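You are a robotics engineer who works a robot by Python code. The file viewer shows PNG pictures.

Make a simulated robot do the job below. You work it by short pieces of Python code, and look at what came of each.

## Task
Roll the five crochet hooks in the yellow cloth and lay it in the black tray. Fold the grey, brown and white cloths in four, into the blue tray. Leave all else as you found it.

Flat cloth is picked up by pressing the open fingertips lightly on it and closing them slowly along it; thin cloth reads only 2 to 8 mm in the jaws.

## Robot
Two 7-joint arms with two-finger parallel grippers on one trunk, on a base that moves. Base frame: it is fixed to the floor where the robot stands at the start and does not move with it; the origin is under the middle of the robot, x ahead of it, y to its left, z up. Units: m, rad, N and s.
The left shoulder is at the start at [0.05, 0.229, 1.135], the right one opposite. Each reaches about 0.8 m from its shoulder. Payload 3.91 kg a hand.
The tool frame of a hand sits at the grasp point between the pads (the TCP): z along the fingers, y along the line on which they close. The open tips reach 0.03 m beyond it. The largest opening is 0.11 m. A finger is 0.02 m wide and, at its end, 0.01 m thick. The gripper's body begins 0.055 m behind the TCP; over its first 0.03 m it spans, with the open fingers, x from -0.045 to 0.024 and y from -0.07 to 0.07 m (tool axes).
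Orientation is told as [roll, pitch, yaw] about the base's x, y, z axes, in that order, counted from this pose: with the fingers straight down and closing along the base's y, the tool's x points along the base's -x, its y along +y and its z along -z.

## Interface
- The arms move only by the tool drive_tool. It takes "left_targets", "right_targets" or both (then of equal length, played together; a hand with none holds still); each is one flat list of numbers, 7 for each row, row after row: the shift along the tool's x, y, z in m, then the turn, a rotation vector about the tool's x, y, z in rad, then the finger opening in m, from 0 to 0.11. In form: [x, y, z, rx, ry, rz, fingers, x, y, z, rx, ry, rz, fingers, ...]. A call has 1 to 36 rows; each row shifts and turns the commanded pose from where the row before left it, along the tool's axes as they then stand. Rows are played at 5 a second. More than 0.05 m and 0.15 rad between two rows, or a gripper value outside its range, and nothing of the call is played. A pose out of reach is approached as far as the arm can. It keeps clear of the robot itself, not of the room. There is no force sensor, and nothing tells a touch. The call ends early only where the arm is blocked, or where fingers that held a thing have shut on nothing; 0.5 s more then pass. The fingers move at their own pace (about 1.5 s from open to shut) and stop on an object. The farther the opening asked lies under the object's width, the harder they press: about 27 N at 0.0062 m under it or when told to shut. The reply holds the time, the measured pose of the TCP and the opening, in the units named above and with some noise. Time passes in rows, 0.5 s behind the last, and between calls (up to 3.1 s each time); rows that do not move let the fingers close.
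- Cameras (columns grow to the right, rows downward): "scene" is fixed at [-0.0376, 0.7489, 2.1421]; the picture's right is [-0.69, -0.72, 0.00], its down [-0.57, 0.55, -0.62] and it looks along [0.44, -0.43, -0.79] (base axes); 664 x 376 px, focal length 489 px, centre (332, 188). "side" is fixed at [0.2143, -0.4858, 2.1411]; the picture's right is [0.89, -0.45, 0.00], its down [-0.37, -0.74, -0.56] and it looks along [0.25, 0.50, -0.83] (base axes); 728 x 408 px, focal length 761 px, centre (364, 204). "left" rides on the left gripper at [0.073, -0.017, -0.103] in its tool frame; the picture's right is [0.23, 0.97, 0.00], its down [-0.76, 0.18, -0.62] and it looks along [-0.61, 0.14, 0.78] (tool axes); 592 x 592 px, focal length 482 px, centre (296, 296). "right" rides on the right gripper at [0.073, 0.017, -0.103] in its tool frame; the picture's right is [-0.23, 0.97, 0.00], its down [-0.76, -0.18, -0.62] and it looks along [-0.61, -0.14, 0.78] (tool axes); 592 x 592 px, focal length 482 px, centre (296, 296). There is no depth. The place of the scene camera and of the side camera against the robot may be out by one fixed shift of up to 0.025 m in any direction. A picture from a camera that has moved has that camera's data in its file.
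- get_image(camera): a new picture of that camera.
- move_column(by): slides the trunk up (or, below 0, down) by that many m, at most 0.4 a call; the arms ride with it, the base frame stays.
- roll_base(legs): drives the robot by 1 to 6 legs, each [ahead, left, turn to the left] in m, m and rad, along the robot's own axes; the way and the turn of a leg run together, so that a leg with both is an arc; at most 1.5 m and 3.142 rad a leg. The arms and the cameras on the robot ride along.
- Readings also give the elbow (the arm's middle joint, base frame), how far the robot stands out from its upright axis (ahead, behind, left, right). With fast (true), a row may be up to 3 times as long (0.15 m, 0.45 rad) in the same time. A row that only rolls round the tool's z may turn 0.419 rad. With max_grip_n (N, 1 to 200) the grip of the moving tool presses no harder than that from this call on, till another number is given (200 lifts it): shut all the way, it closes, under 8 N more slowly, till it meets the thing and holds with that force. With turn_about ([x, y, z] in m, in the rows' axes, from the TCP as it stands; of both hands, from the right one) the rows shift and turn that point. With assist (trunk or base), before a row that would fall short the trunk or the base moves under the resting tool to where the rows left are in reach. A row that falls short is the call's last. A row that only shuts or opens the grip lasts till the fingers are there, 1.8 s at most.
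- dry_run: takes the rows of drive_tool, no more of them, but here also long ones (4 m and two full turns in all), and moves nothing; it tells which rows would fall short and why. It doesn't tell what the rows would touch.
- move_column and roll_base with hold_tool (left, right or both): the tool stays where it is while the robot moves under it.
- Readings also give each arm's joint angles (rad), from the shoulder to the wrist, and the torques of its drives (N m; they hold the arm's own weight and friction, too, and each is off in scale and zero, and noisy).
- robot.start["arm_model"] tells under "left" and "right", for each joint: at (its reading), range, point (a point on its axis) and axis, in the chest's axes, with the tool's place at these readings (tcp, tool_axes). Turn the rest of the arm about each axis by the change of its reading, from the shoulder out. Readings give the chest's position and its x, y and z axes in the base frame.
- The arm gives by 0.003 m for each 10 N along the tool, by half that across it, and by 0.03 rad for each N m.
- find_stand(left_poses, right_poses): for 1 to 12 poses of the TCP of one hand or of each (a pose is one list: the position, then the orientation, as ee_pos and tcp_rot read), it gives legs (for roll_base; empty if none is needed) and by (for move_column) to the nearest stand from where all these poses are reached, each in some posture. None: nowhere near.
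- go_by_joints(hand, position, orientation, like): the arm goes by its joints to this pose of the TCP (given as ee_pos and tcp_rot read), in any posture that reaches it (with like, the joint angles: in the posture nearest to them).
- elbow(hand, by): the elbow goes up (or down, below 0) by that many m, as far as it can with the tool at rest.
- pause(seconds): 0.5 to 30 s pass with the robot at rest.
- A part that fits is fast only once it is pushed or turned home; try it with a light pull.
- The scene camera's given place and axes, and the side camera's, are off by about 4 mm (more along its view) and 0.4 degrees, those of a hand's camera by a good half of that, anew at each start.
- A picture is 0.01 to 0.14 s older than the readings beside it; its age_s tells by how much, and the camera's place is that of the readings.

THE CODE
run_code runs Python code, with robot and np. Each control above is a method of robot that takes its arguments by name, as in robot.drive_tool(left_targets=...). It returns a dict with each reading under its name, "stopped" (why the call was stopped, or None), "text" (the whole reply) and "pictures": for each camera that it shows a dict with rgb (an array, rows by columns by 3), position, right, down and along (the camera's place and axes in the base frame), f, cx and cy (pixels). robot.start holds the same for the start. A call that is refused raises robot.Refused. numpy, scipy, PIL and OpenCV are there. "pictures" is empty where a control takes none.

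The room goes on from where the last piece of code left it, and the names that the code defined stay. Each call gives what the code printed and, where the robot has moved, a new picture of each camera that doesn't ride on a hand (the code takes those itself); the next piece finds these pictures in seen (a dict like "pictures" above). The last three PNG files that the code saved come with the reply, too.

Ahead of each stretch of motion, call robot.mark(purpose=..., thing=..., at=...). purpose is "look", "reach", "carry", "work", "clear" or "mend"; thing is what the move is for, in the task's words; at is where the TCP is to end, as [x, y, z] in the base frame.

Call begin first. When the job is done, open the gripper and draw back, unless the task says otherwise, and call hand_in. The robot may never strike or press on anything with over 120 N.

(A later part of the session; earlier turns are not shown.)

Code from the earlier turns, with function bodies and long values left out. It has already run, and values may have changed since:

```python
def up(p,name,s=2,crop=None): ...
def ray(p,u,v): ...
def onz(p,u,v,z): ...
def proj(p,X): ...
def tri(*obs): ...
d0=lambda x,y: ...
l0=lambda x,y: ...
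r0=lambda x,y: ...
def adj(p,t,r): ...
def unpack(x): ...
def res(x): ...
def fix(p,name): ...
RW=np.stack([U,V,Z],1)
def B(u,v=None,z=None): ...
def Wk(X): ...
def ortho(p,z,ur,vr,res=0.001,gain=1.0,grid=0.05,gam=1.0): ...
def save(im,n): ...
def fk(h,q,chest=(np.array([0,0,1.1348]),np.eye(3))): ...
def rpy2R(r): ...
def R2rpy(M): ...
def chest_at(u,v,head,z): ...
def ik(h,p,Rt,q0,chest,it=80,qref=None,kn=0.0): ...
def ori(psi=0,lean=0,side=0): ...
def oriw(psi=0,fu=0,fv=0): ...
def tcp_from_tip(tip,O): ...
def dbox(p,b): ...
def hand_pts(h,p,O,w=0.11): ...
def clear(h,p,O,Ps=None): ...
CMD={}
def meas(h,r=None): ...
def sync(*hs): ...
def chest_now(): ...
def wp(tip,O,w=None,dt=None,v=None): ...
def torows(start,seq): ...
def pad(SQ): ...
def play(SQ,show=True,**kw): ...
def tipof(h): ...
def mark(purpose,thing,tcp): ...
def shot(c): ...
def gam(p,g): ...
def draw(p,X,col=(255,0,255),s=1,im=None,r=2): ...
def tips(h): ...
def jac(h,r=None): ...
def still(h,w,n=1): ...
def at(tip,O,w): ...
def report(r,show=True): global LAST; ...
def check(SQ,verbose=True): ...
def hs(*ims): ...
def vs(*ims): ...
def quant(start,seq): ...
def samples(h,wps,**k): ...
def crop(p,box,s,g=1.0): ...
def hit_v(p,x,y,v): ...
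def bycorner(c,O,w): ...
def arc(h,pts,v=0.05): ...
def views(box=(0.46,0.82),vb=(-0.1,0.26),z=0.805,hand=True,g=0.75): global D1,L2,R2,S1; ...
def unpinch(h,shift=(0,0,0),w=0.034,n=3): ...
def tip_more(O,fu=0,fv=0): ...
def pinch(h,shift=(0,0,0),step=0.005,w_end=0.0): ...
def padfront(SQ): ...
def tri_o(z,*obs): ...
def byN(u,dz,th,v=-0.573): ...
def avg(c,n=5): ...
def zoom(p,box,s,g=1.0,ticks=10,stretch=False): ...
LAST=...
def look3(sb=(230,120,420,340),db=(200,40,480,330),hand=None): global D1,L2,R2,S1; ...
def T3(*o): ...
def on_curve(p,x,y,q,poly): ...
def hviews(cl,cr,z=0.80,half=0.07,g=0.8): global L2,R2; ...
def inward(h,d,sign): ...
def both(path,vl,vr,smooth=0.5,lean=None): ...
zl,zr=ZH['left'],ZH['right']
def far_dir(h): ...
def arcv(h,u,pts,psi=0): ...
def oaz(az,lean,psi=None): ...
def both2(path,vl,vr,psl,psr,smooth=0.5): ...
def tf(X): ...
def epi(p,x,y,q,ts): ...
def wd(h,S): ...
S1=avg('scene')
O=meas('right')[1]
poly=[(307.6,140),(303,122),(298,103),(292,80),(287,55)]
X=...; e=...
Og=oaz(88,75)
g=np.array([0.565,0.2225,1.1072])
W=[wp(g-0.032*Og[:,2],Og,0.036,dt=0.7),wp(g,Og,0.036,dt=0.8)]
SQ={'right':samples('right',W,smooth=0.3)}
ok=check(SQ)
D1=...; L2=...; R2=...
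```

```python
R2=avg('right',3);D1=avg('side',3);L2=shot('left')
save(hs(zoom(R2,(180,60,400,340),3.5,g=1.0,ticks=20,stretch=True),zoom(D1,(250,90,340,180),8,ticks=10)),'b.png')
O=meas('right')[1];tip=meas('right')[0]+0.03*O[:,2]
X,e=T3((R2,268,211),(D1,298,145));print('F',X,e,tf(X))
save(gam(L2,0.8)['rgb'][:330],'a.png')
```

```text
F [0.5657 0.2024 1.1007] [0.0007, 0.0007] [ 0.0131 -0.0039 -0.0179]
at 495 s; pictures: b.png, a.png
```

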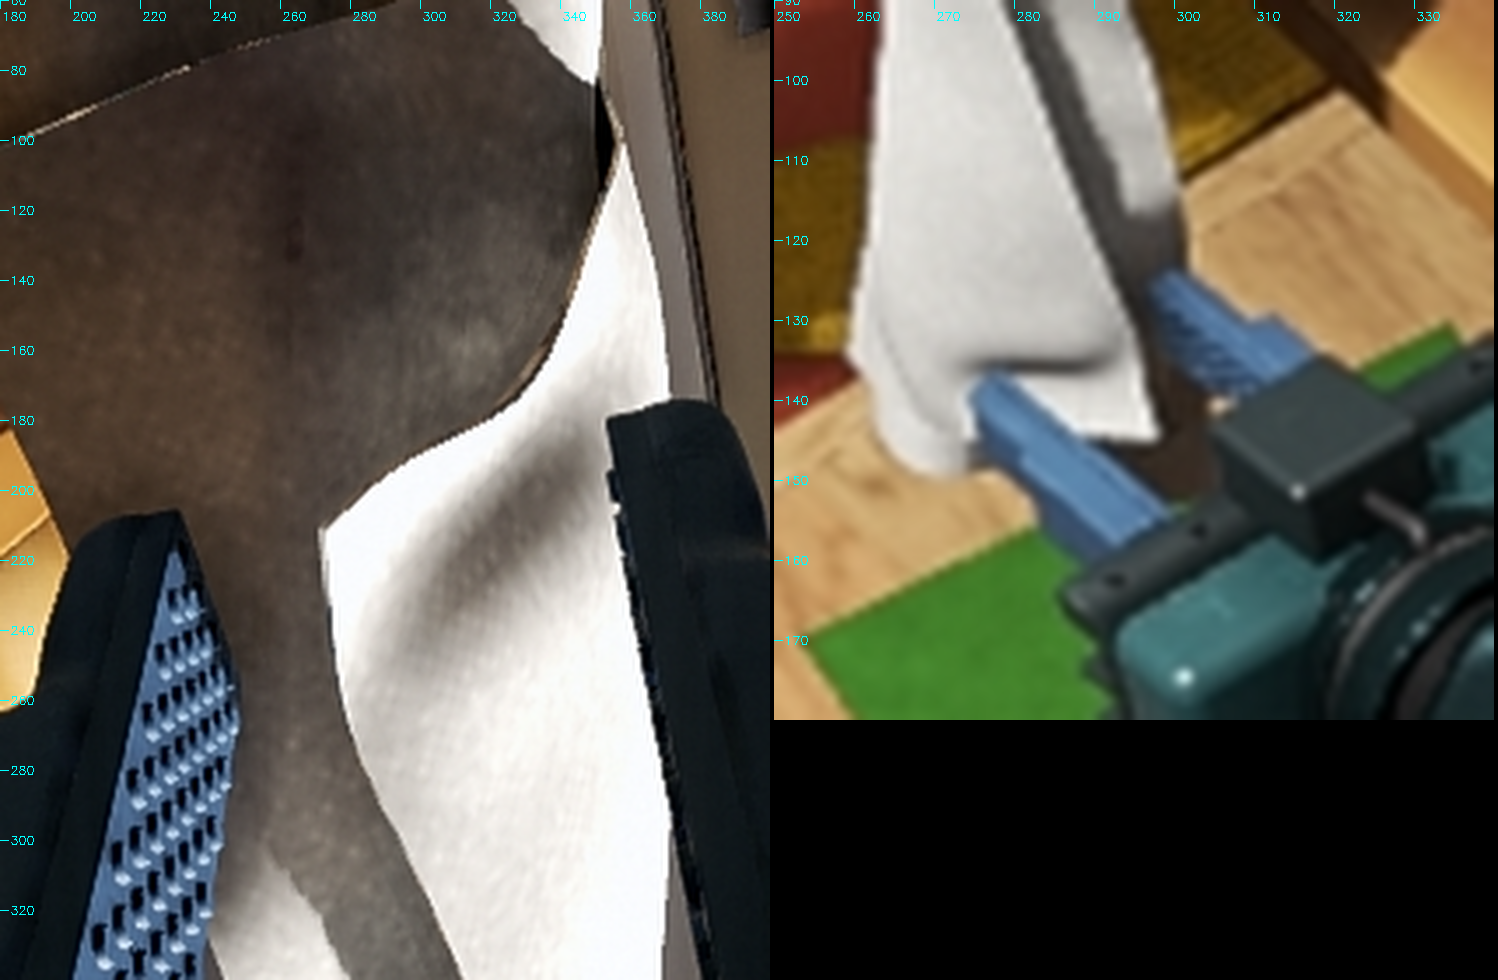

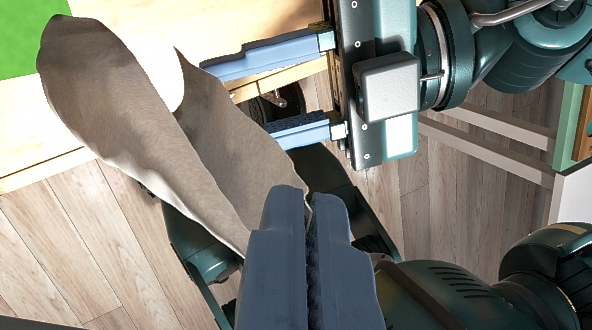

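```python
O=CMD['right'][1]
SQ={'right':pinch('right',shift=0.003*O[:,0]+0.001*O[:,2]-0.001*O[:,1],step=0.007)}
r=play(SQ)
R2=avg('right',3);D1=avg('side',3);L2=shot('left')
save(hs(zoom(R2,(180,60,400,340),3.5,g=1.0,ticks=20,stretch=True),zoom(D1,(250,90,340,180),8,ticks=10)),'b.png')
```

```text
t 505.9 stopped: None | chest [0.154 0.071 1.136]
  left tip [0.5859 0.2509 1.2999] err [-0.1 -1.1 -0. ] rot 0.003 w 0.0018 elbow [0.41 0.47 1.29] q [ 2.21  0.64 -1.37  1.13  2.29 -2.01 -2.69] tq [11.57, -2.44, 4.15, -1.19] ('wood', 0.163)
  right tip [0.5638 0.2223 1.1061] err [-2.3 -0.3  2.1] rot 0.006 w 0.0019 elbow [ 0.46 -0.24  1.29] q [ 2.15  0.34 -2.15  1.88  1.11  0.32  0.82] tq [11.98, 0.27, 5.94, -3.28] ('shelf', 0.024)
at 506 s; pictures: scene, side, b.png
```

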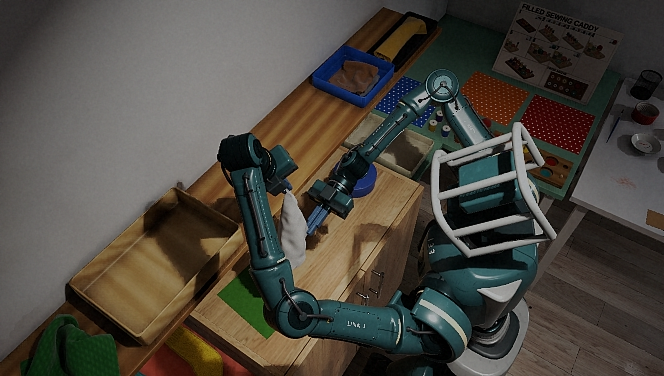

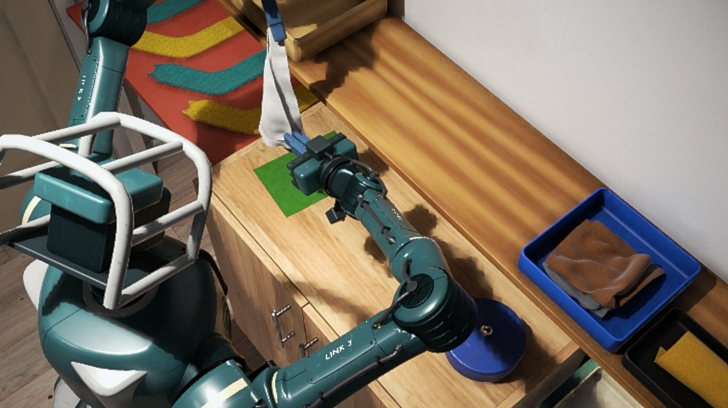

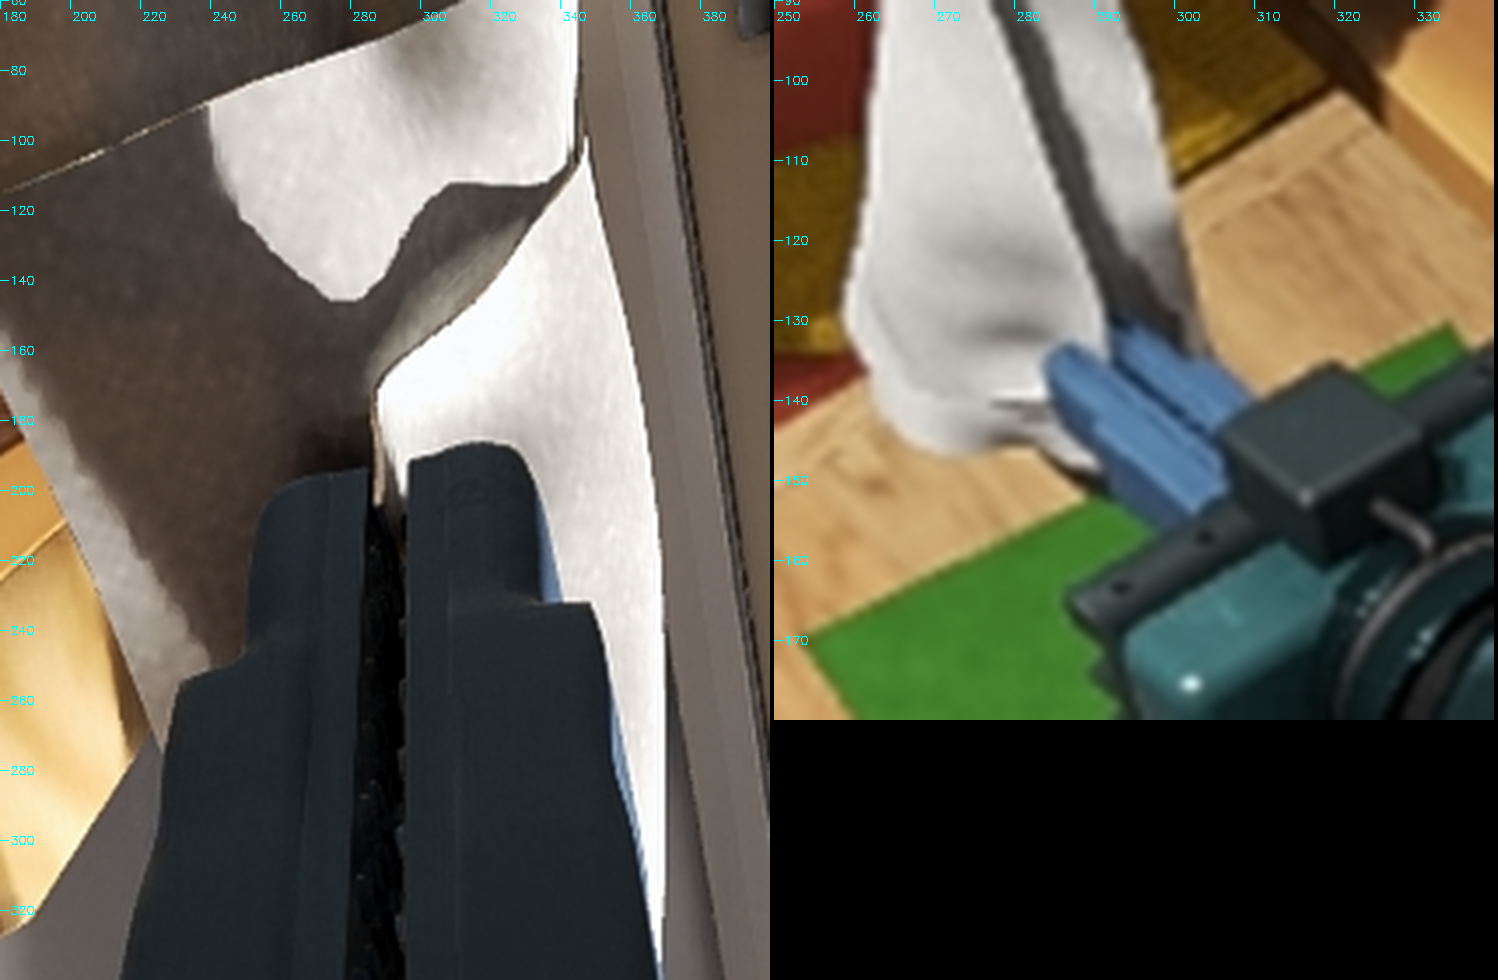

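```python
def Ept(tip,O): return np.asarray(tip)-0.01*O[:,0]-0.018*O[:,2]
def from_E(E,O): return np.asarray(E)+0.01*O[:,0]+0.018*O[:,2]
EL0=Ept(tipof('left'),CMD['left'][1]);ER0=Ept(tipof('right'),CMD['right'][1]);print(EL0,ER0,np.linalg.norm(EL0-ER0))
OLs=[oriw(-172,2,-26),oriw(-135,6,-26),oriw(-105,6,-25),oriw(-90,5,-24)]
ORs=[oaz(88,66),oriw(89,3,50),oriw(90,4,34),oriw(90,5,24)]
mids=[(0.56,0.205,1.20),(0.54,0.155,1.175),(0.518,0.105,1.135),(0.502,0.076,1.105)]
angs=[66,40,15,0];Ls=[0.196,0.198,0.202,0.206]
WL=[];WR=[]
for OL_,OR_,m,a,L in zip(OLs,ORs,mids,angs,Ls):
    d=np.array([0.05*a/66,np.cos(np.radians(a)),np.sin(np.radians(a))]);d/=np.linalg.norm(d)
    WL.append(wp(from_E(np.array(m)+d*L/2,OL_),OL_,dt=1.1));WR.append(wp(from_E(np.array(m)-d*L/2,OR_),OR_,dt=1.1))
SQ={'left':samples('left',WL,smooth=0.6),'right':samples('right',WR,smooth=0.6)}
ok=check(SQ);print(ok,wd('left',SQ['left']),wd('right',SQ['right']))
print([round(float(np.linalg.norm(Ept(a[0]+0.03*a[1][:,2],a[1])-Ept(b[0]+0.03*b[1][:,2],b[1]))),3) for a,b in zip(SQ['left'],SQ['right'])])
print(SQ['left'][-1][0]+0.03*SQ['left'][-1][1][:,2],SQ['right'][-1][0]+0.03*SQ['right'][-1][1][:,2])
```

```text
[0.57788303 0.26393211 1.31468807] [0.56548954 0.20786499 1.1183614 ] 0.2045514126665573
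left 25 rows; step [0.016 0.115] ikerr 0.0008 clear ('shelf', 0.094, 22) q [ 2.31  0.94 -1.86  2.17  2.18 -1.18 -0.41]
right 25 rows; step [0.016 0.051] ikerr 0.0029 clear ('shelf', 0.023, 0) q [ 2.87  0.6  -2.55  2.17 -0.43  0.82  2.28]
hands apart (0.194, 24) | every row is in reach
True [0.535, 0.518, 0.494, 0.461, 0.424, 0.386, 0.353, 0.33, 0.32] [0.392, 0.384, 0.372, 0.357, 0.345, 0.337, 0.33, 0.324, 0.321]
[0.204, 0.203, 0.202, 0.2, 0.199, 0.197, 0.195, 0.193, 0.192, 0.192, 0.193, 0.195, 0.195, 0.195, 0.195, 0.196, 0.198, 0.2, 0.201, 0.202, 0.202, 0.203, 0.205, 0.206, 0.206]
[0.5037033  0.18082414 1.08456055] [ 0.5037033  -0.02882414  1.08456055]
at 506 s; pictures: scene, side
```

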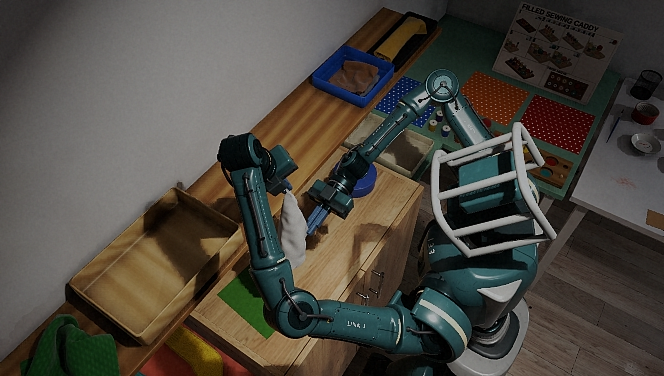

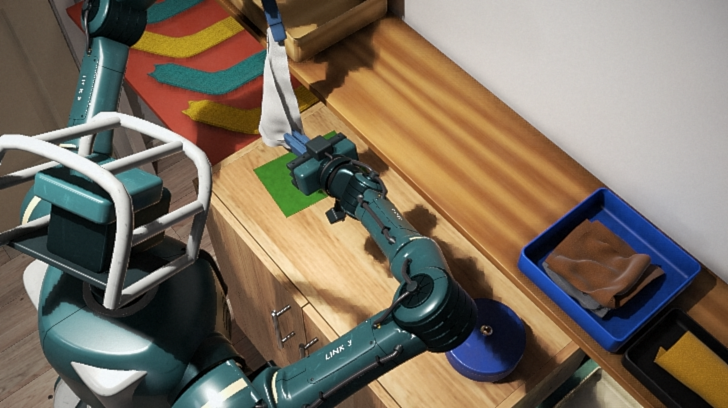

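```python
def mk(ORs):
    WL=[];WR=[]
    for OL_,OR_,m,a,L in zip(OLs,ORs,mids,angs,Ls):
        d=np.array([0.05*a/66,np.cos(np.radians(a)),np.sin(np.radians(a))]);d/=np.linalg.norm(d)
        WL.append(wp(from_E(np.array(m)+d*L/2,OL_),OL_,dt=1.1));WR.append(wp(from_E(np.array(m)-d*L/2,OR_),OR_,dt=1.1))
    return {'left':samples('left',WL,smooth=0.6),'right':samples('right',WR,smooth=0.6)}
lay=[(0.483,0.262,6,24),(0.526,0.226,13,24),(0.578,0.182,23,23),(0.64,0.112,30,22),(0.583,0.096,33,22),(0.531,0.036,36,22),(0.523,0.017,36,22)]
for ORs in ([oaz(88,66),oriw(89,3,50),oriw(90,4,34),oriw(90,5,24)],[oaz(68,66),oaz(64,50,psi=72),oriw(84,10,33),oriw(90,5,24)]):
    SQ=mk(ORs);q=np.array(LAST['right_joint angles']);print('---')
    for i,(p,O,w) in enumerate(SQ['right']):
        q,e,Ps=ik('right',B(p),RW@O,q,chest_now(),it=30)
        if i%2==0: print(i,q.round(2),round(e,4))
    for u,dz,fu,le in lay:
        O=oriw(90,fu,le);p=tcp_from_tip(np.array([u,-0.03,zr+dz]),O)
        q,e,Ps=ik('right',B(p),RW@O,q,chest_now(),it=100);print('lay',q.round(2),round(e,4),clear('right',p,O,Ps))
```

```text
---
0 [ 2.16  0.33 -2.17  1.88  1.11  0.33  0.84] 0.0001
2 [ 2.22  0.33 -2.22  1.9   1.08  0.35  0.88] 0.0
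4 [ 2.3   0.33 -2.29  1.93  1.04  0.39  0.96] 0.0
6 [ 2.4   0.32 -2.38  1.96  0.99  0.43  1.04] 0.0
8 [ 2.54  0.31 -2.49  2.01  0.92  0.49  1.13] 0.0
10 [ 2.63  0.34 -2.55  2.04  0.7   0.52  1.33] 0.0022
12 [ 2.68  0.42 -2.55  2.07  0.38  0.53  1.61] 0.0029
14 [ 2.73  0.49 -2.55  2.1   0.1   0.58  1.84] 0.0019
16 [ 2.77  0.54 -2.55  2.12 -0.12  0.65  2.02] 0.0008
18 [ 2.81  0.57 -2.55  2.13 -0.26  0.72  2.13] 0.0002
20 [ 2.84  0.59 -2.55  2.15 -0.34  0.77  2.2 ] 0.0002
22 [ 2.86  0.6  -2.55  2.16 -0.41  0.81  2.26] 0.0002
24 [ 2.87  0.6  -2.55  2.17 -0.43  0.82  2.28] 0.0002
lay [ 2.87  0.65 -2.55  2.29 -0.54  0.74  2.38] 0.0002 ('shelf', 0.111)
lay [ 2.72  0.64 -2.55  2.29 -0.86  0.57  2.54] 0.0002 ('shelf', 0.078)
lay [ 2.52  0.61 -2.55  2.26 -1.52  0.42  2.98] 0.0148 ('shelf', 0.049)
lay [ 1.54  0.88 -1.71  2.11 -2.11  0.94  2.98] 0.0002 ('shelf', 0.043)
lay [ 1.03  0.93 -1.27  2.33 -2.39  1.18  2.98] 0.0002 ('shelf', 0.105)
lay [ 0.58  0.93 -1.16  2.43 -2.79  1.19  2.98] 0.0002 ('cab', 0.065)
lay [ 0.46  0.91 -1.12  2.42 -2.84  1.16  2.95] 0.0079 ('cab', 0.055)
---
0 [ 2.15  0.34 -2.15  1.89  1.12  0.31  0.82] 0.0001
2 [ 2.11  0.41 -2.06  1.97  1.2   0.13  0.73] 0.0001
4 [ 1.87  0.54 -1.75  2.07  1.14 -0.28  0.7 ] 0.0001
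6 [ 1.86  0.58 -1.69  2.16  1.06 -0.46  0.83] 0.0
8 [ 1.98  0.64 -1.75  2.21  1.23 -0.51  0.72] 0.0
10 [ 2.09  0.71 -1.8   2.24  1.46 -0.56  0.52] 0.0
12 [ 2.14  0.78 -1.8   2.25  1.68 -0.67  0.29] 0.0
14 [ 2.15  0.84 -1.77  2.24  1.87 -0.8   0.05] 0.0
16 [ 2.16  0.89 -1.74  2.21  2.   -0.94 -0.12] 0.0
18 [ 2.17  0.91 -1.73  2.19  2.07 -1.05 -0.23] 0.0
20 [ 2.18  0.92 -1.73  2.18  2.1  -1.13 -0.29] 0.0
22 [ 2.19  0.92 -1.73  2.17  2.12 -1.2  -0.33] 0.0001
24 [ 2.2   0.93 -1.73  2.17  2.13 -1.23 -0.35] 0.0
lay [ 2.19  0.97 -1.76  2.29  2.06 -1.17 -0.28] 0.0 ('shelf', 0.111)
lay [ 2.12  0.96 -1.84  2.29  1.82 -1.04 -0.26] 0.0 ('shelf', 0.078)
lay [ 2.03  0.91 -1.96  2.26  1.44 -0.9  -0.15] 0.0 ('shelf', 0.049)
lay [ 1.83  0.81 -2.05  2.11  1.05 -0.75 -0.02] 0.0 ('shelf', 0.043)
lay [ 1.76  0.88 -2.07  2.33  0.73 -0.87  0.24] 0.0 ('shelf', 0.105)
lay [ 1.5   0.88 -2.13  2.43  0.26 -1.01  0.45] 0.0 ('cab', 0.065)
lay [ 1.43  0.87 -2.15  2.42  0.17 -1.02  0.48] 0.0 ('cab', 0.055)
at 506 s; pictures: none, as the robot has not moved
```

```python
SQ=mk([oaz(66,66),oaz(63,50,psi=72),oriw(84,10,33),oriw(90,5,24)])
ok=check(SQ);print(ok)
print([round(float(np.linalg.norm(Ept(a[0]+0.03*a[1][:,2],a[1])-Ept(b[0]+0.03*b[1][:,2],b[1]))),3) for a,b in zip(SQ['left'],SQ['right'])])
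if ok:
    mark('mend','white cloth',SQ['right'][-1][0])
    r=play(SQ)
```

```text
left 25 rows; step [0.016 0.115] ikerr 0.0008 clear ('shelf', 0.094, 22) q [ 2.31  0.94 -1.86  2.17  2.18 -1.18 -0.41]
right 25 rows; step [0.016 0.075] ikerr 0.0002 clear ('shelf', 0.024, 0) q [ 2.16  0.93 -1.68  2.17  2.11 -1.25 -0.33]
hands apart (0.194, 24) | every row is in reach
True
[0.204, 0.203, 0.202, 0.2, 0.199, 0.197, 0.195, 0.193, 0.192, 0.192, 0.193, 0.195, 0.195, 0.195, 0.195, 0.196, 0.198, 0.2, 0.201, 0.202, 0.202, 0.203, 0.205, 0.206, 0.206]
t 511.3 stopped: None | chest [0.154 0.071 1.135]
  left tip [0.5038 0.1802 1.0841] err [-0.  -0.7 -0.4] rot 0.006 w 0.0018 elbow [0.36 0.54 1.26] q [ 2.26  0.95 -1.8   2.17  2.15 -1.21 -0.39] tq [8.75, -3.16, 4.92, -3.5] ('shelf', 0.094)
  right tip [ 0.5022 -0.0286  1.0862] err [-1.6  0.1  1.5] rot 0.005 w 0.0019 elbow [ 0.37 -0.39  1.24] q [ 2.15  0.93 -1.67  2.17  2.12 -1.25 -0.33] tq [9.26, -2.05, 5.65, -3.13] ('shelf', 0.096)
at 511 s; pictures: scene, side
```

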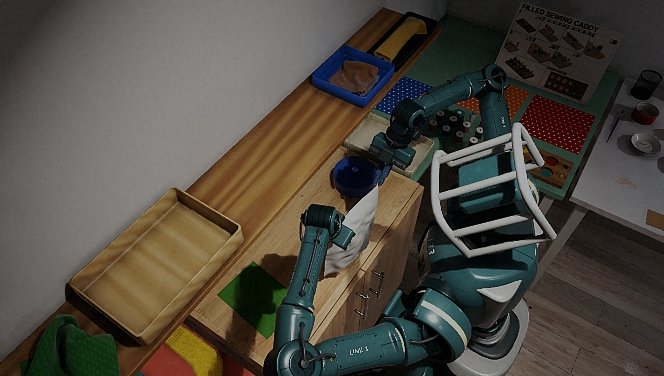

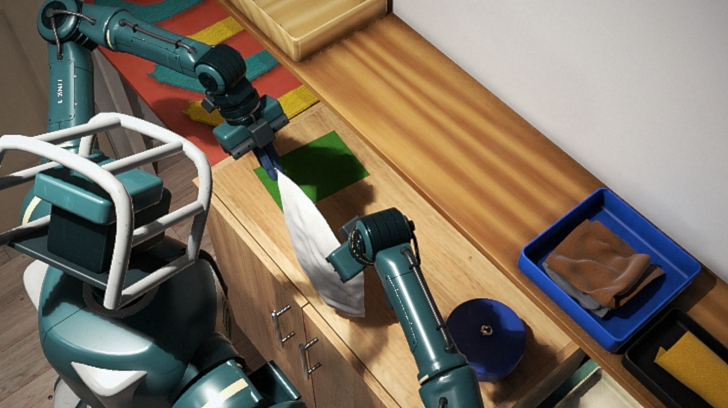

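```python
S1=avg('scene');D1=avg('side');L2=shot('left');R2=shot('right')
save(hs(gam(L2,0.8)['rgb'],gam(R2,0.8)['rgb']),'a.png')
c=proj(S1,B(0.50,0.075,1.0)).astype(int);d=proj(D1,B(0.50,0.075,1.0)).astype(int);print(c,d)
save(hs(zoom(S1,(c[0]-55,c[1]-55,c[0]+55,c[1]+55),6,g=0.7),zoom(D1,(d[0]-90,max(0,d[1]-90),d[0]+90,d[1]+90),3.7,ticks=20)),'b.png')
```

```text
[358 226] [315 243]
at 513 s; pictures: a.png, b.png
```

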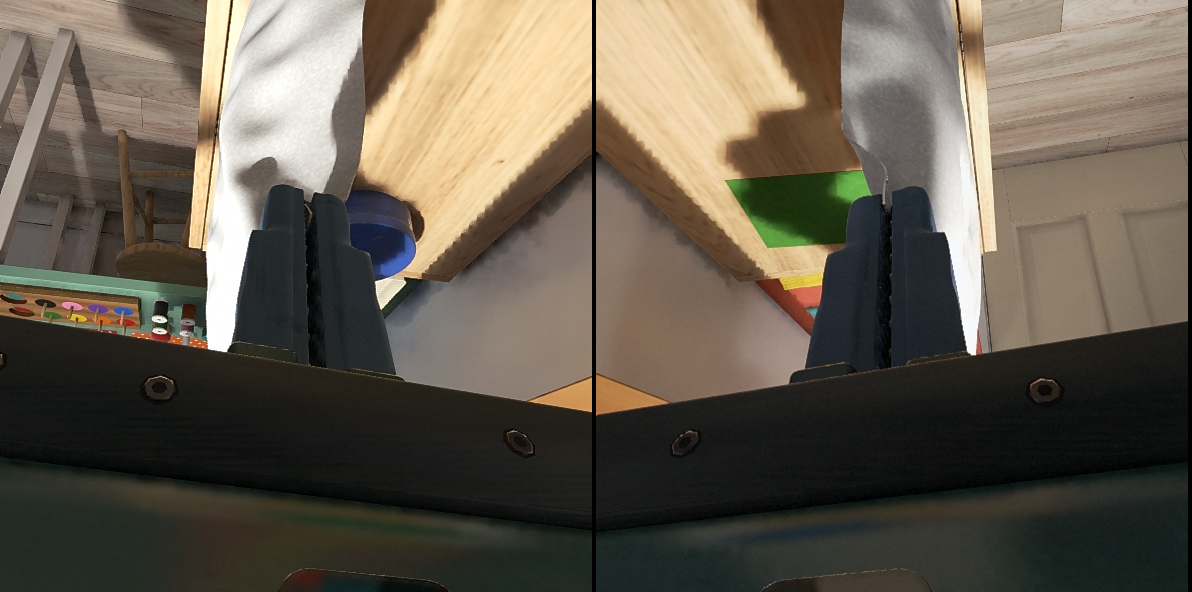

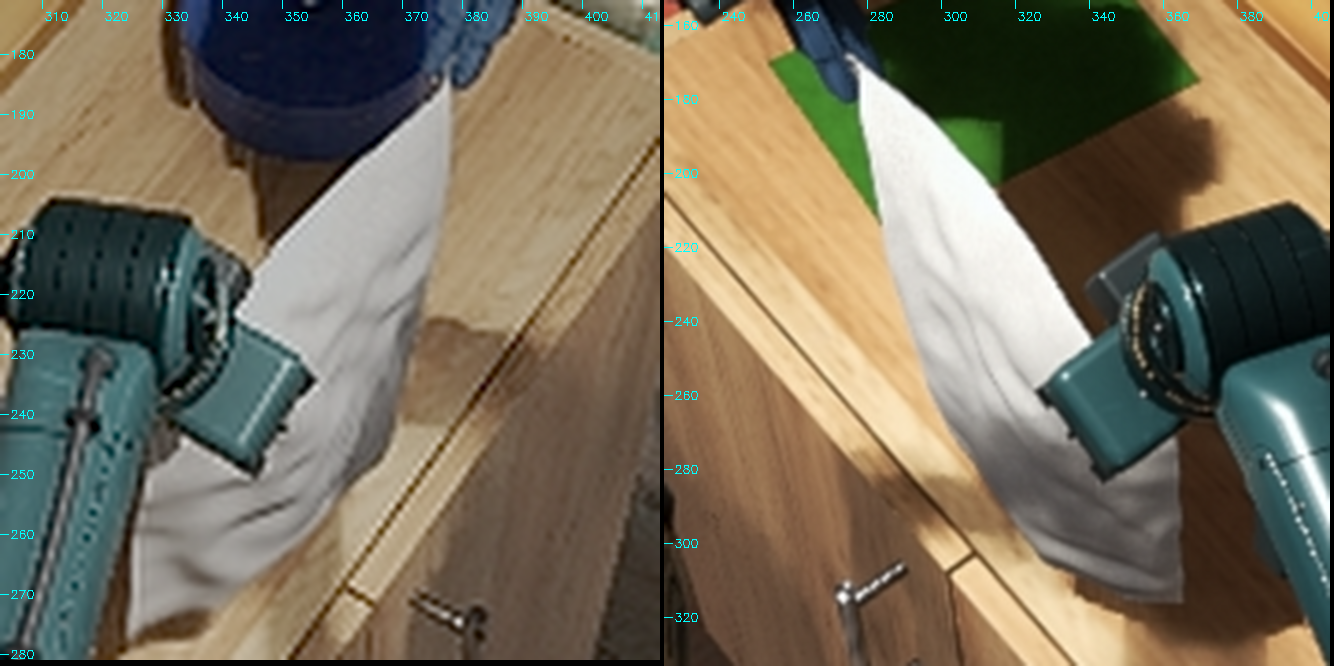

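```python
for z in (0.83,0.845,0.86):
    print(z,'BL',Wk(onz(S1,324.5,277.5,z)).round(3),'BR',Wk(onz(D1,365,315.5,z)).round(3),'mid',Wk(onz(S1,355,261,z)).round(3),Wk(onz(D1,322,301,z)).round(3))
for pt in [(376,186),(365,196),(355,205),(346,214)]:
    print(pt,on_curve(S1,*pt,D1,[(277,171),(295,183),(312,201),(327,222),(340,246)]))
print(proj(S1,B(Ept(tipof('right'),CMD['right'][1]))),proj(D1,B(Ept(tipof('left'),CMD['left'][1]))))
```

```text
0.83 BL [0.541 0.186 0.83 ] BR [ 0.531 -0.024  0.83 ] mid [0.495 0.089 0.83 ] [0.487 0.052 0.83 ]
0.845 BL [0.536 0.193 0.845] BR [ 0.527 -0.03   0.845] mid [0.491 0.096 0.845] [0.483 0.045 0.845]
0.86 BL [0.532 0.199 0.86 ] BR [ 0.522 -0.036  0.86 ] mid [0.487 0.104 0.86 ] [0.479 0.039 0.86 ]
(376, 186) (array([0.4934, 0.0033, 1.1106]), 0.1)
(365, 196) (array([0.5055, 0.0388, 1.0964]), 0.0)
(355, 205) (array([0.5104, 0.0819, 1.101 ]), 0.0)
(346, 214) (array([0.5227, 0.1058, 1.0784]), 1.3)
[378.80380572 178.68860419] [276.357129 170.098386]
at 513 s; pictures: none, as the robot has not moved
```

```python
vl,vr=0.1825,-0.0305
SQ=both2([(0.504,0.250,8,24,0.6),(0.529,0.224,13,24,0.55),(0.579,0.182,23,23,0.8),(0.641,0.112,30,22,1.25)],vl,vr,-90,90)
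ok=check(SQ);print(ok)
if ok:
    mark('work','white cloth',SQ['right'][-1][0])
    r=play(SQ)
```

```text
left 19 rows; step [0.015 0.042] ikerr 0.0 clear ('shelf', 0.04, 15) q [ 1.86  0.84 -2.09  2.11  1.06 -0.72 -0.04]
right 19 rows; step [0.015 0.042] ikerr 0.0002 clear ('shelf', 0.039, 16) q [ 1.77  0.83 -1.98  2.11  1.05 -0.79 -0.06]
hands apart (0.177, 18) | every row is in reach
True
t 517.7 stopped: None | chest [0.154 0.071 1.135]
  left tip [0.6419 0.1824 0.9093] err [ 0.8 -0.1 -0.5] rot 0.003 w 0.0018 elbow [0.42 0.52 1.19] q [ 1.86  0.83 -2.09  2.11  1.06 -0.72 -0.04] tq [11.28, -0.66, 6.05, -0.4] ('shelf', 0.043)
  right tip [ 0.6399 -0.0293  0.9128] err [-1.1  1.   1.5] rot 0.007 w 0.0019 elbow [ 0.42 -0.38  1.17] q [ 1.77  0.84 -1.97  2.11  1.05 -0.8  -0.06] tq [11.45, -0.98, 6.62, -0.94] ('shelf', 0.042)
at 518 s; pictures: scene, side
```

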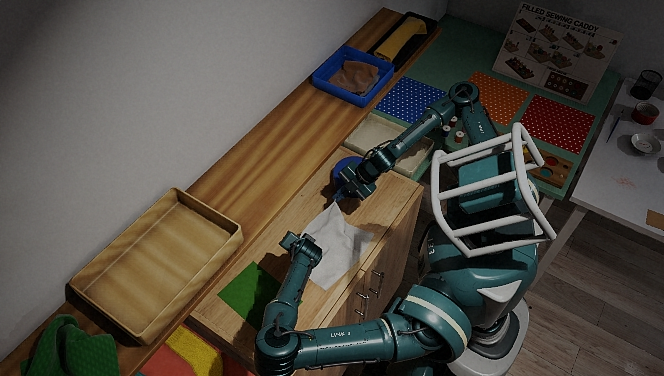

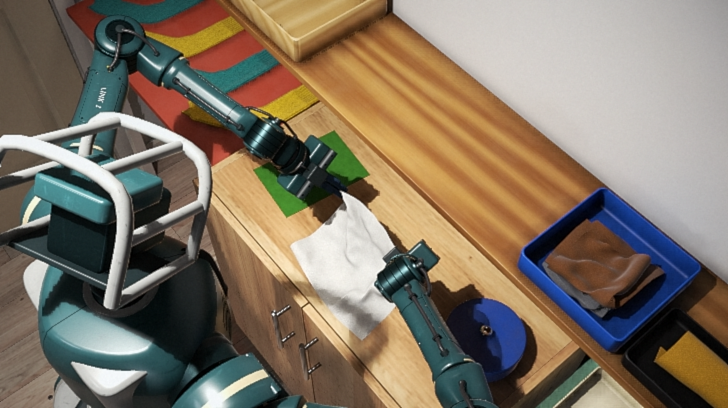

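```python
S1=avg('scene');D1=avg('side');L2=shot('left');R2=shot('right')
box=(0.44,0.72);vbb=(-0.10,0.26)
save(hs(ortho(S1,0.80,box,vbb,0.0006,gam=0.7),ortho(D1,0.80,box,vbb,0.0006,gam=0.95)),'a.png')
save(hs(gam(L2,0.9)['rgb'],gam(R2,0.9)['rgb']),'b.png')
```

```text
at 518 s; pictures: a.png, b.png
```

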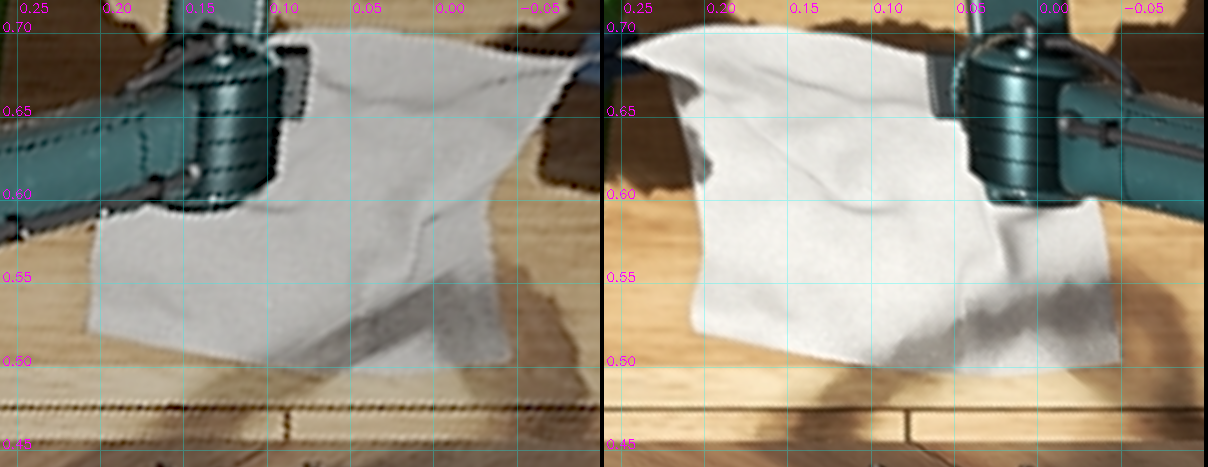

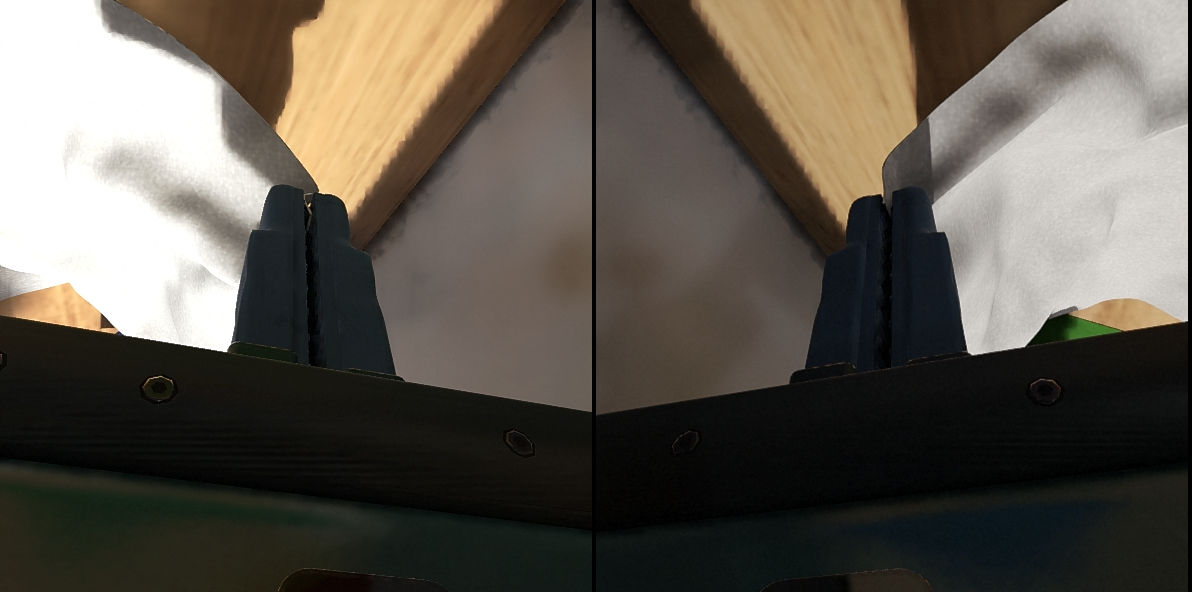

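```python
PL=[(0.624,.107,32,22,.5),(0.594,.095,34,22,.55),(0.568,.067,36,22,.6),(0.549,.036,37,22,.6),(0.542,.017,37,22,.5)]
PR=[(0.617,.107,32,22,.5),(0.584,.095,34,22,.55),(0.555,.067,35,22,.6),(0.534,.036,36,22,.6),(0.526,.017,36,22,.5)]
SQ={'left':samples('left',[wp((u,0.187,zl+dz),oriw(-90,fu,-le),dt=dt) for u,dz,fu,le,dt in PL],smooth=0.5),
    'right':samples('right',[wp((u,-0.029,zr+dz),oriw(90,fu,le),dt=dt) for u,dz,fu,le,dt in PR],smooth=0.5)}
ok=check(SQ);print(ok,wd('left',SQ['left']),wd('right',SQ['right']))
if ok:
    mark('work','white cloth',SQ['right'][-1][0])
    r=play(SQ)
    S1=avg('scene',3);D1=avg('side',3);L2=shot('left');R2=shot('right')
    save(hs(ortho(S1,0.803,box,vbb,0.0006,gam=0.7),ortho(D1,0.803,box,vbb,0.0006,gam=0.95)),'a.png')
    save(hs(gam(L2,0.9)['rgb'],gam(R2,0.9)['rgb']),'b.png')
```

```text
left 17 rows; step [0.012 0.013] ikerr 0.0002 clear ('cab', 0.041, 16) q [ 1.44  0.93 -2.14  2.37  0.18 -0.94  0.43]
right 17 rows; step [0.013 0.013] ikerr 0.0001 clear ('shelf', 0.044, 0) q [ 1.36  0.89 -2.07  2.41  0.19 -1.03  0.42]
hands apart (0.176, 10) | every row is in reach
True [0.334, 0.312, 0.282, 0.264, 0.261, 0.265] [0.334, 0.307, 0.275, 0.256, 0.252, 0.255]
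t 521.6 stopped: None | chest [0.154 0.071 1.136]
  left tip [0.5431 0.1872 0.8141] err [ 1.1  0.1 -0.7] rot 0.006 w 0.0018 elbow [0.4  0.54 1.1 ] q [ 1.43  0.93 -2.13  2.37  0.17 -0.95  0.43] tq [8.15, 0.72, 4.49, 2.76] ('cab', 0.04)
  right tip [ 0.5248 -0.028   0.818 ] err [-1.2  0.9  1.7] rot 0.005 w 0.0019 elbow [ 0.41 -0.39  1.08] q [ 1.37  0.89 -2.07  2.42  0.19 -1.03  0.42] tq [8.2, -0.45, 4.91, 1.26] ('cab', 0.055)
at 522 s; pictures: scene, side, a.png, b.png
```

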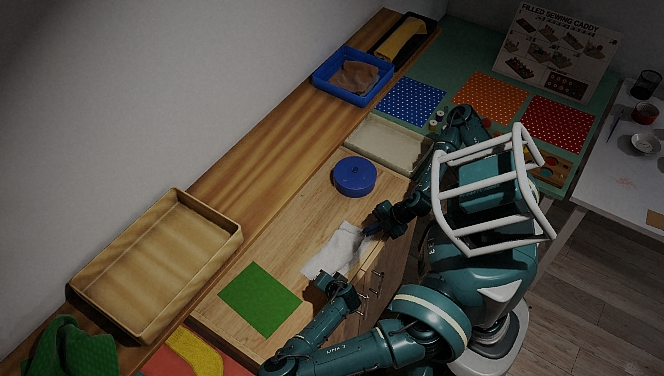

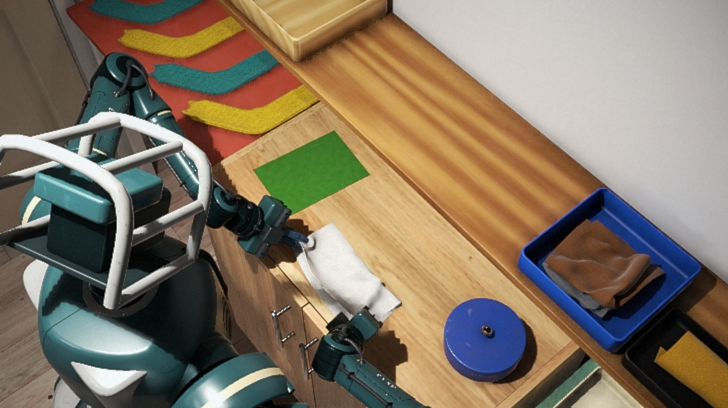

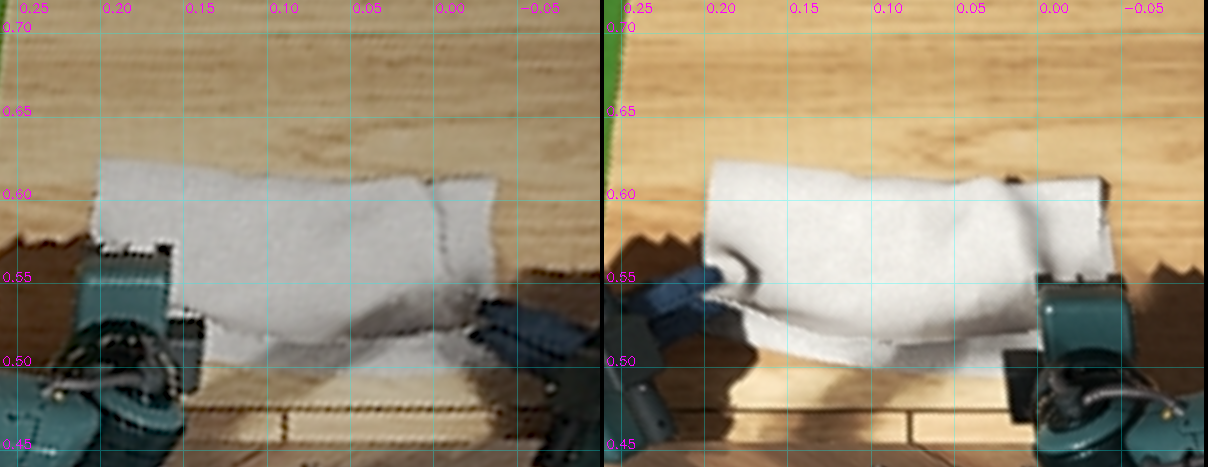

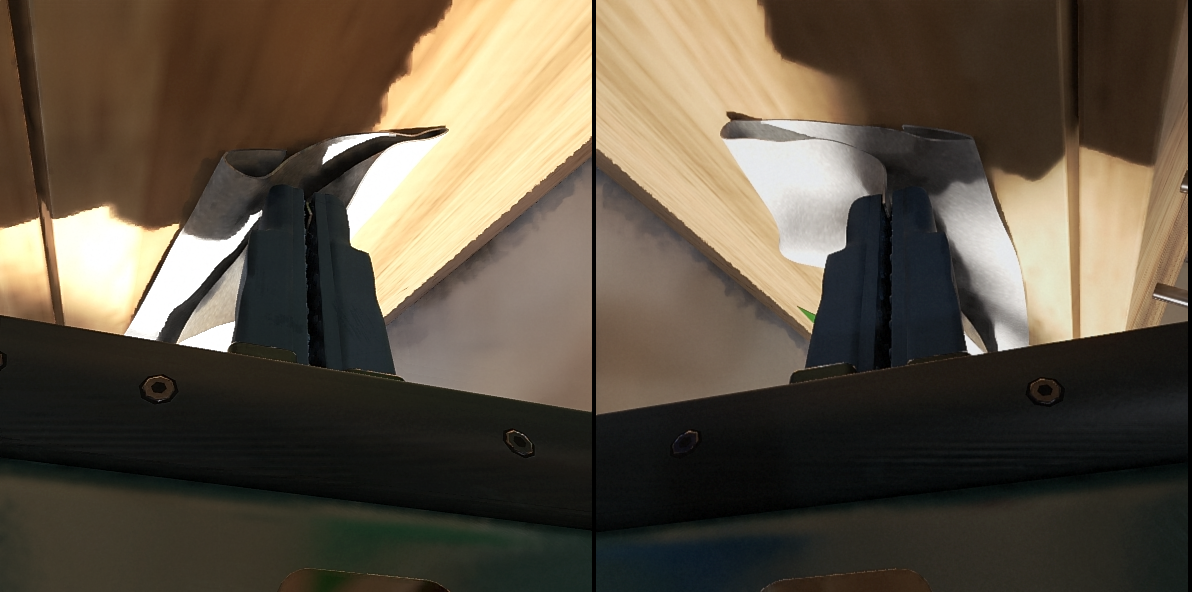

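```python
L2=avg('left',4);R2=avg('right',4)
save(np.vstack([zoom(L2,(180,100,470,240),5,g=0.75,ticks=20),zoom(R2,(110,90,400,230),5,g=0.75,ticks=20)]),'a.png')
for nm,p,pts,z in (('L',L2,[(224,152),(286,150),(447,127),(262,177)],zl+0.002),('R',R2,[(376,135),(306,127),(130,125)],zr+0.002)):
    for pt in pts: print(nm,pt,Wk(onz(p,*pt,z)).round(4))
```

```text
L (224, 152) [0.5217 0.2062 0.7998]
L (286, 150) [0.5436 0.202  0.7998]
L (447, 127) [0.6222 0.1966 0.7998]
L (262, 177) [0.5384 0.1916 0.7998]
R (376, 135) [ 0.5009 -0.0503  0.8012]
R (306, 127) [ 0.5234 -0.0491  0.8012]
R (130, 125) [ 0.6151 -0.0341  0.8012]
at 522 s; pictures: a.png
```

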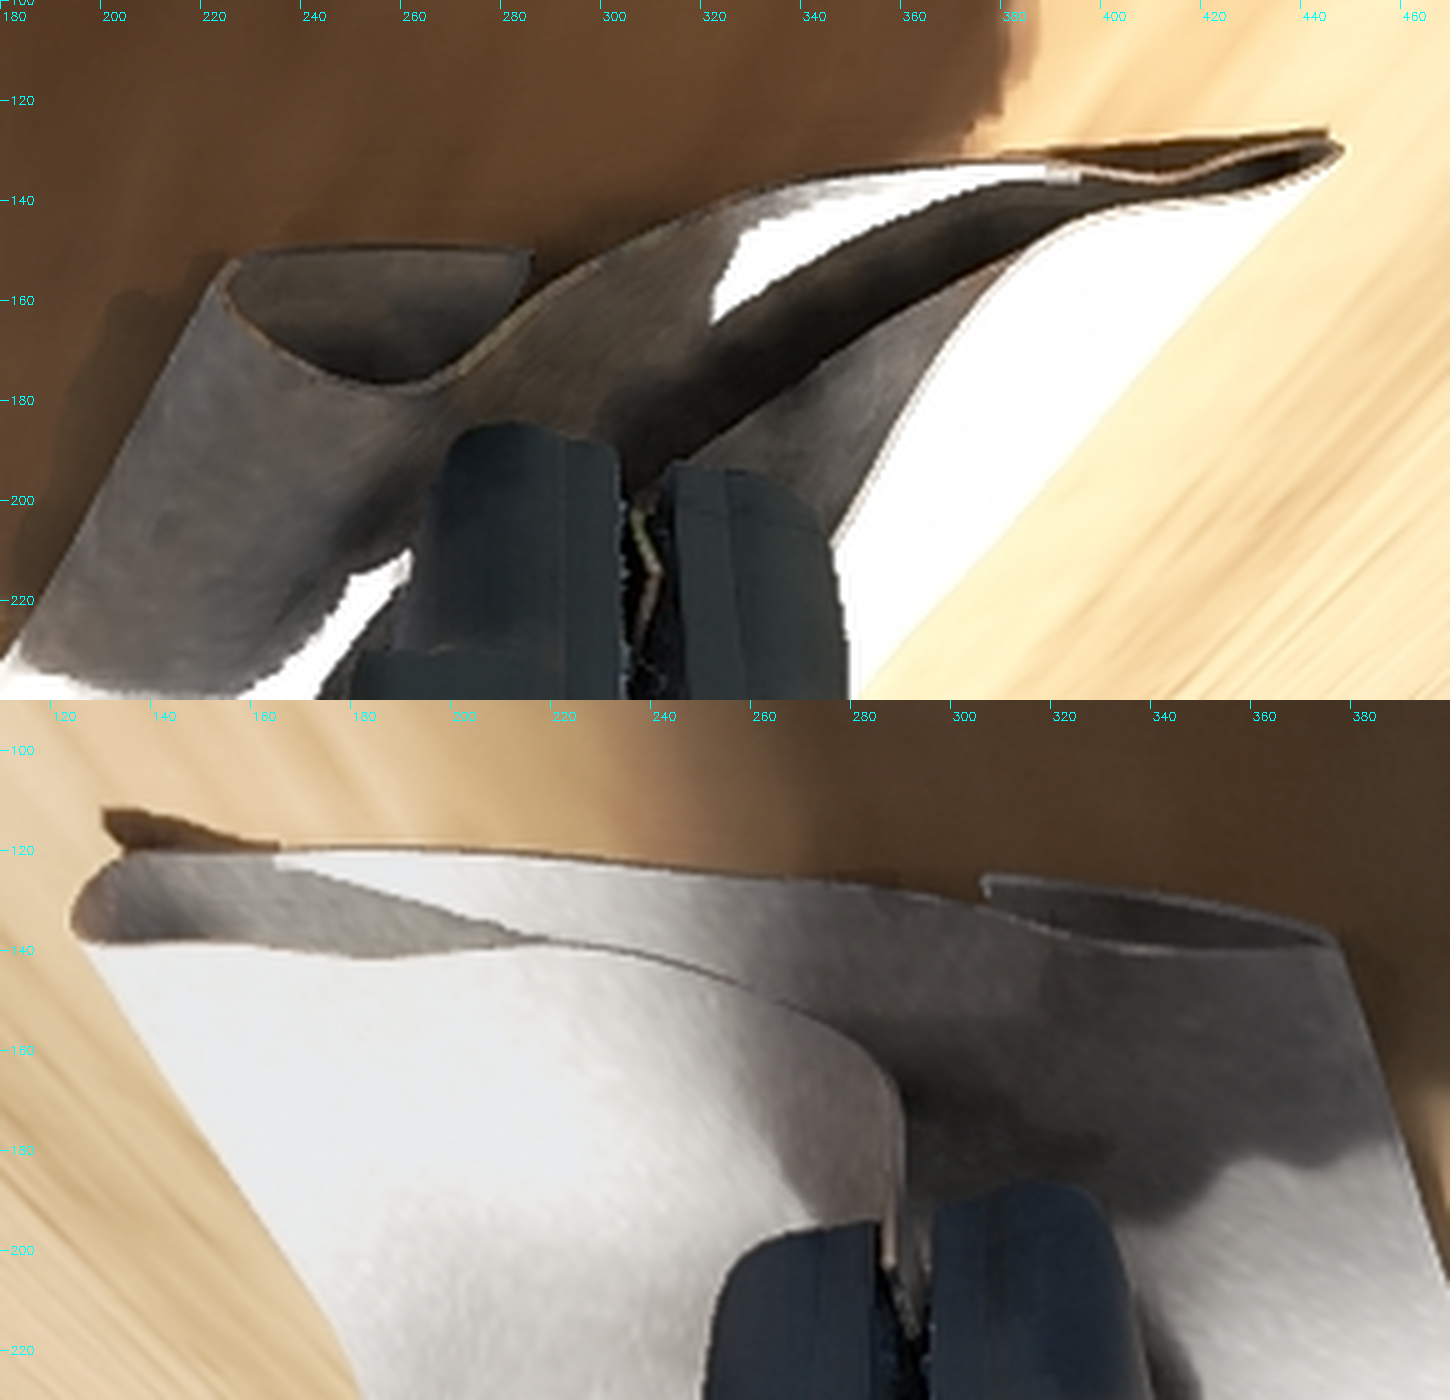

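```python
path=[(0.535,0.10,28,23,0.9),(0.505,0.20,14,24,1.0),(0.468,0.266,3,24,0.9),(0.422,0.266,-6,24,0.8),(0.412,0.234,-8,24,0.8),
      (0.45,0.230,-3,24,0.7),(0.505,0.226,8,24,0.8),(0.543,0.211,16,24,0.6),(0.586,0.178,23,23,0.7),(0.641,0.112,30,22,1.2)]
vl,vr=0.184,-0.030
SQ=both2(path,vl,vr,-90,90)
ok=check(SQ);print(ok,wd('left',SQ['left']),wd('right',SQ['right']),len(SQ['left']))
```

```text
left 45 rows; step [0.021 0.048] ikerr 0.0002 clear ('shelf', 0.039, 41) q [ 1.87  0.84 -2.1   2.11  1.06 -0.72 -0.04]
right 45 rows; step [0.021 0.048] ikerr 0.0002 clear ('shelf', 0.039, 39) q [ 1.79  0.83 -1.99  2.1   1.05 -0.79 -0.05]
hands apart (0.176, 0) | every row is in reach
True [0.263, 0.245, 0.239, 0.25, 0.269, 0.283, 0.275, 0.263, 0.265, 0.278, 0.285, 0.289, 0.298, 0.312, 0.33] [0.254, 0.242, 0.24, 0.252, 0.27, 0.285, 0.277, 0.265, 0.267, 0.28, 0.287, 0.291, 0.3, 0.314, 0.331] 45
at 522 s; pictures: scene, side
```

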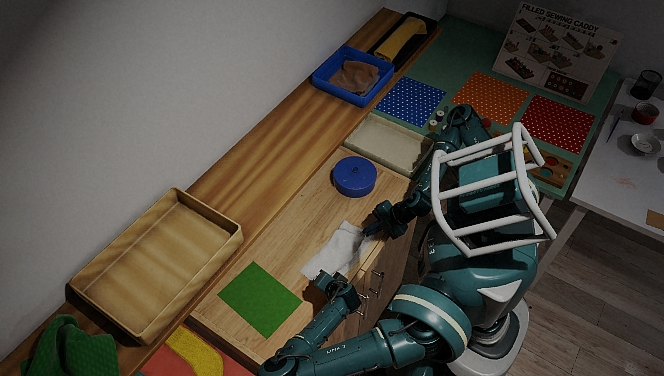

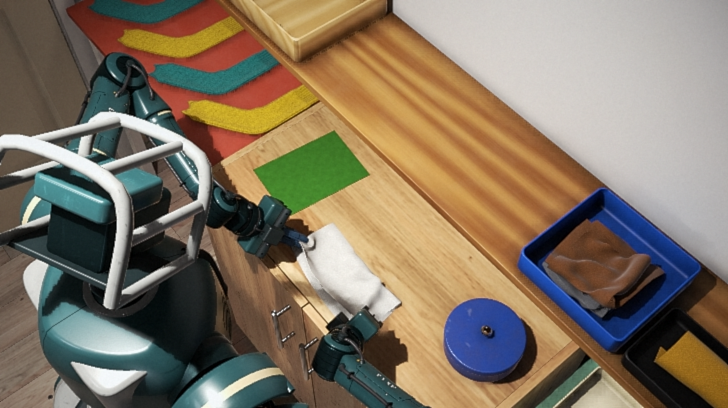

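```python
path1=[(0.54,0.10,23,23,0.9),(0.51,0.20,11,24,1.0),(0.470,0.270,2,24,0.9),(0.422,0.270,-6,24,0.8),(0.412,0.234,-8,24,0.8)]
SQ=both2(path1,vl,vr,-90,90)
ok=check(SQ);print(ok,wd('left',SQ['left']),wd('right',SQ['right']))
if ok:
    mark('mend','white cloth',SQ['right'][-1][0])
    r=play(SQ)
    S1=avg('scene',3);D1=avg('side',3);L2=shot('left');R2=shot('right')
    save(hs(gam(L2,0.8)['rgb'],gam(R2,0.8)['rgb']),'a.png')
    c=proj(S1,B(0.43,0.075,0.9)).astype(int);d=proj(D1,B(0.43,0.075,0.9)).astype(int);print(c,d)
    save(hs(zoom(S1,(c[0]-55,c[1]-55,c[0]+55,c[1]+55),6,g=0.7),zoom(D1,(d[0]-90,max(0,d[1]-90),d[0]+90,d[1]+90),3.7,ticks=20)),'b.png')
```

```text
left 25 rows; step [0.02  0.053] ikerr 0.0002 clear ('cab', 0.046, 0) q [ 2.23  1.04 -1.87  2.4   2.25 -1.16 -0.33]
right 25 rows; step [0.02  0.049] ikerr 0.0002 clear ('cab', 0.056, 0) q [ 2.12  1.   -1.75  2.4   2.22 -1.18 -0.26]
hands apart (0.177, 0) | every row is in reach
True [0.264, 0.255, 0.258, 0.267, 0.28, 0.289, 0.278, 0.265, 0.258] [0.254, 0.251, 0.26, 0.269, 0.281, 0.291, 0.281, 0.267, 0.26]
t 527.0 stopped: None | chest [0.154 0.071 1.135]
  left tip [0.4127 0.1835 1.0314] err [ 0.7 -0.8 -0.3] rot 0.01 w 0.0018 elbow [0.35 0.56 1.24] q [ 2.22  1.03 -1.86  2.4   2.25 -1.17 -0.32] tq [6.72, -2.41, 4.12, -2.81] ('shelf', 0.155)
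  right tip [ 0.4101 -0.0301  1.034 ] err [-2.   0.   0.9] rot 0.008 w 0.0019 elbow [ 0.36 -0.41  1.23] q [ 2.1   1.01 -1.72  2.4   2.21 -1.19 -0.24] tq [7.36, -1.87, 5.03, -2.97] ('shelf', 0.158)
[377 256] [287 292]
at 527 s; pictures: scene, side, a.png, b.png
```

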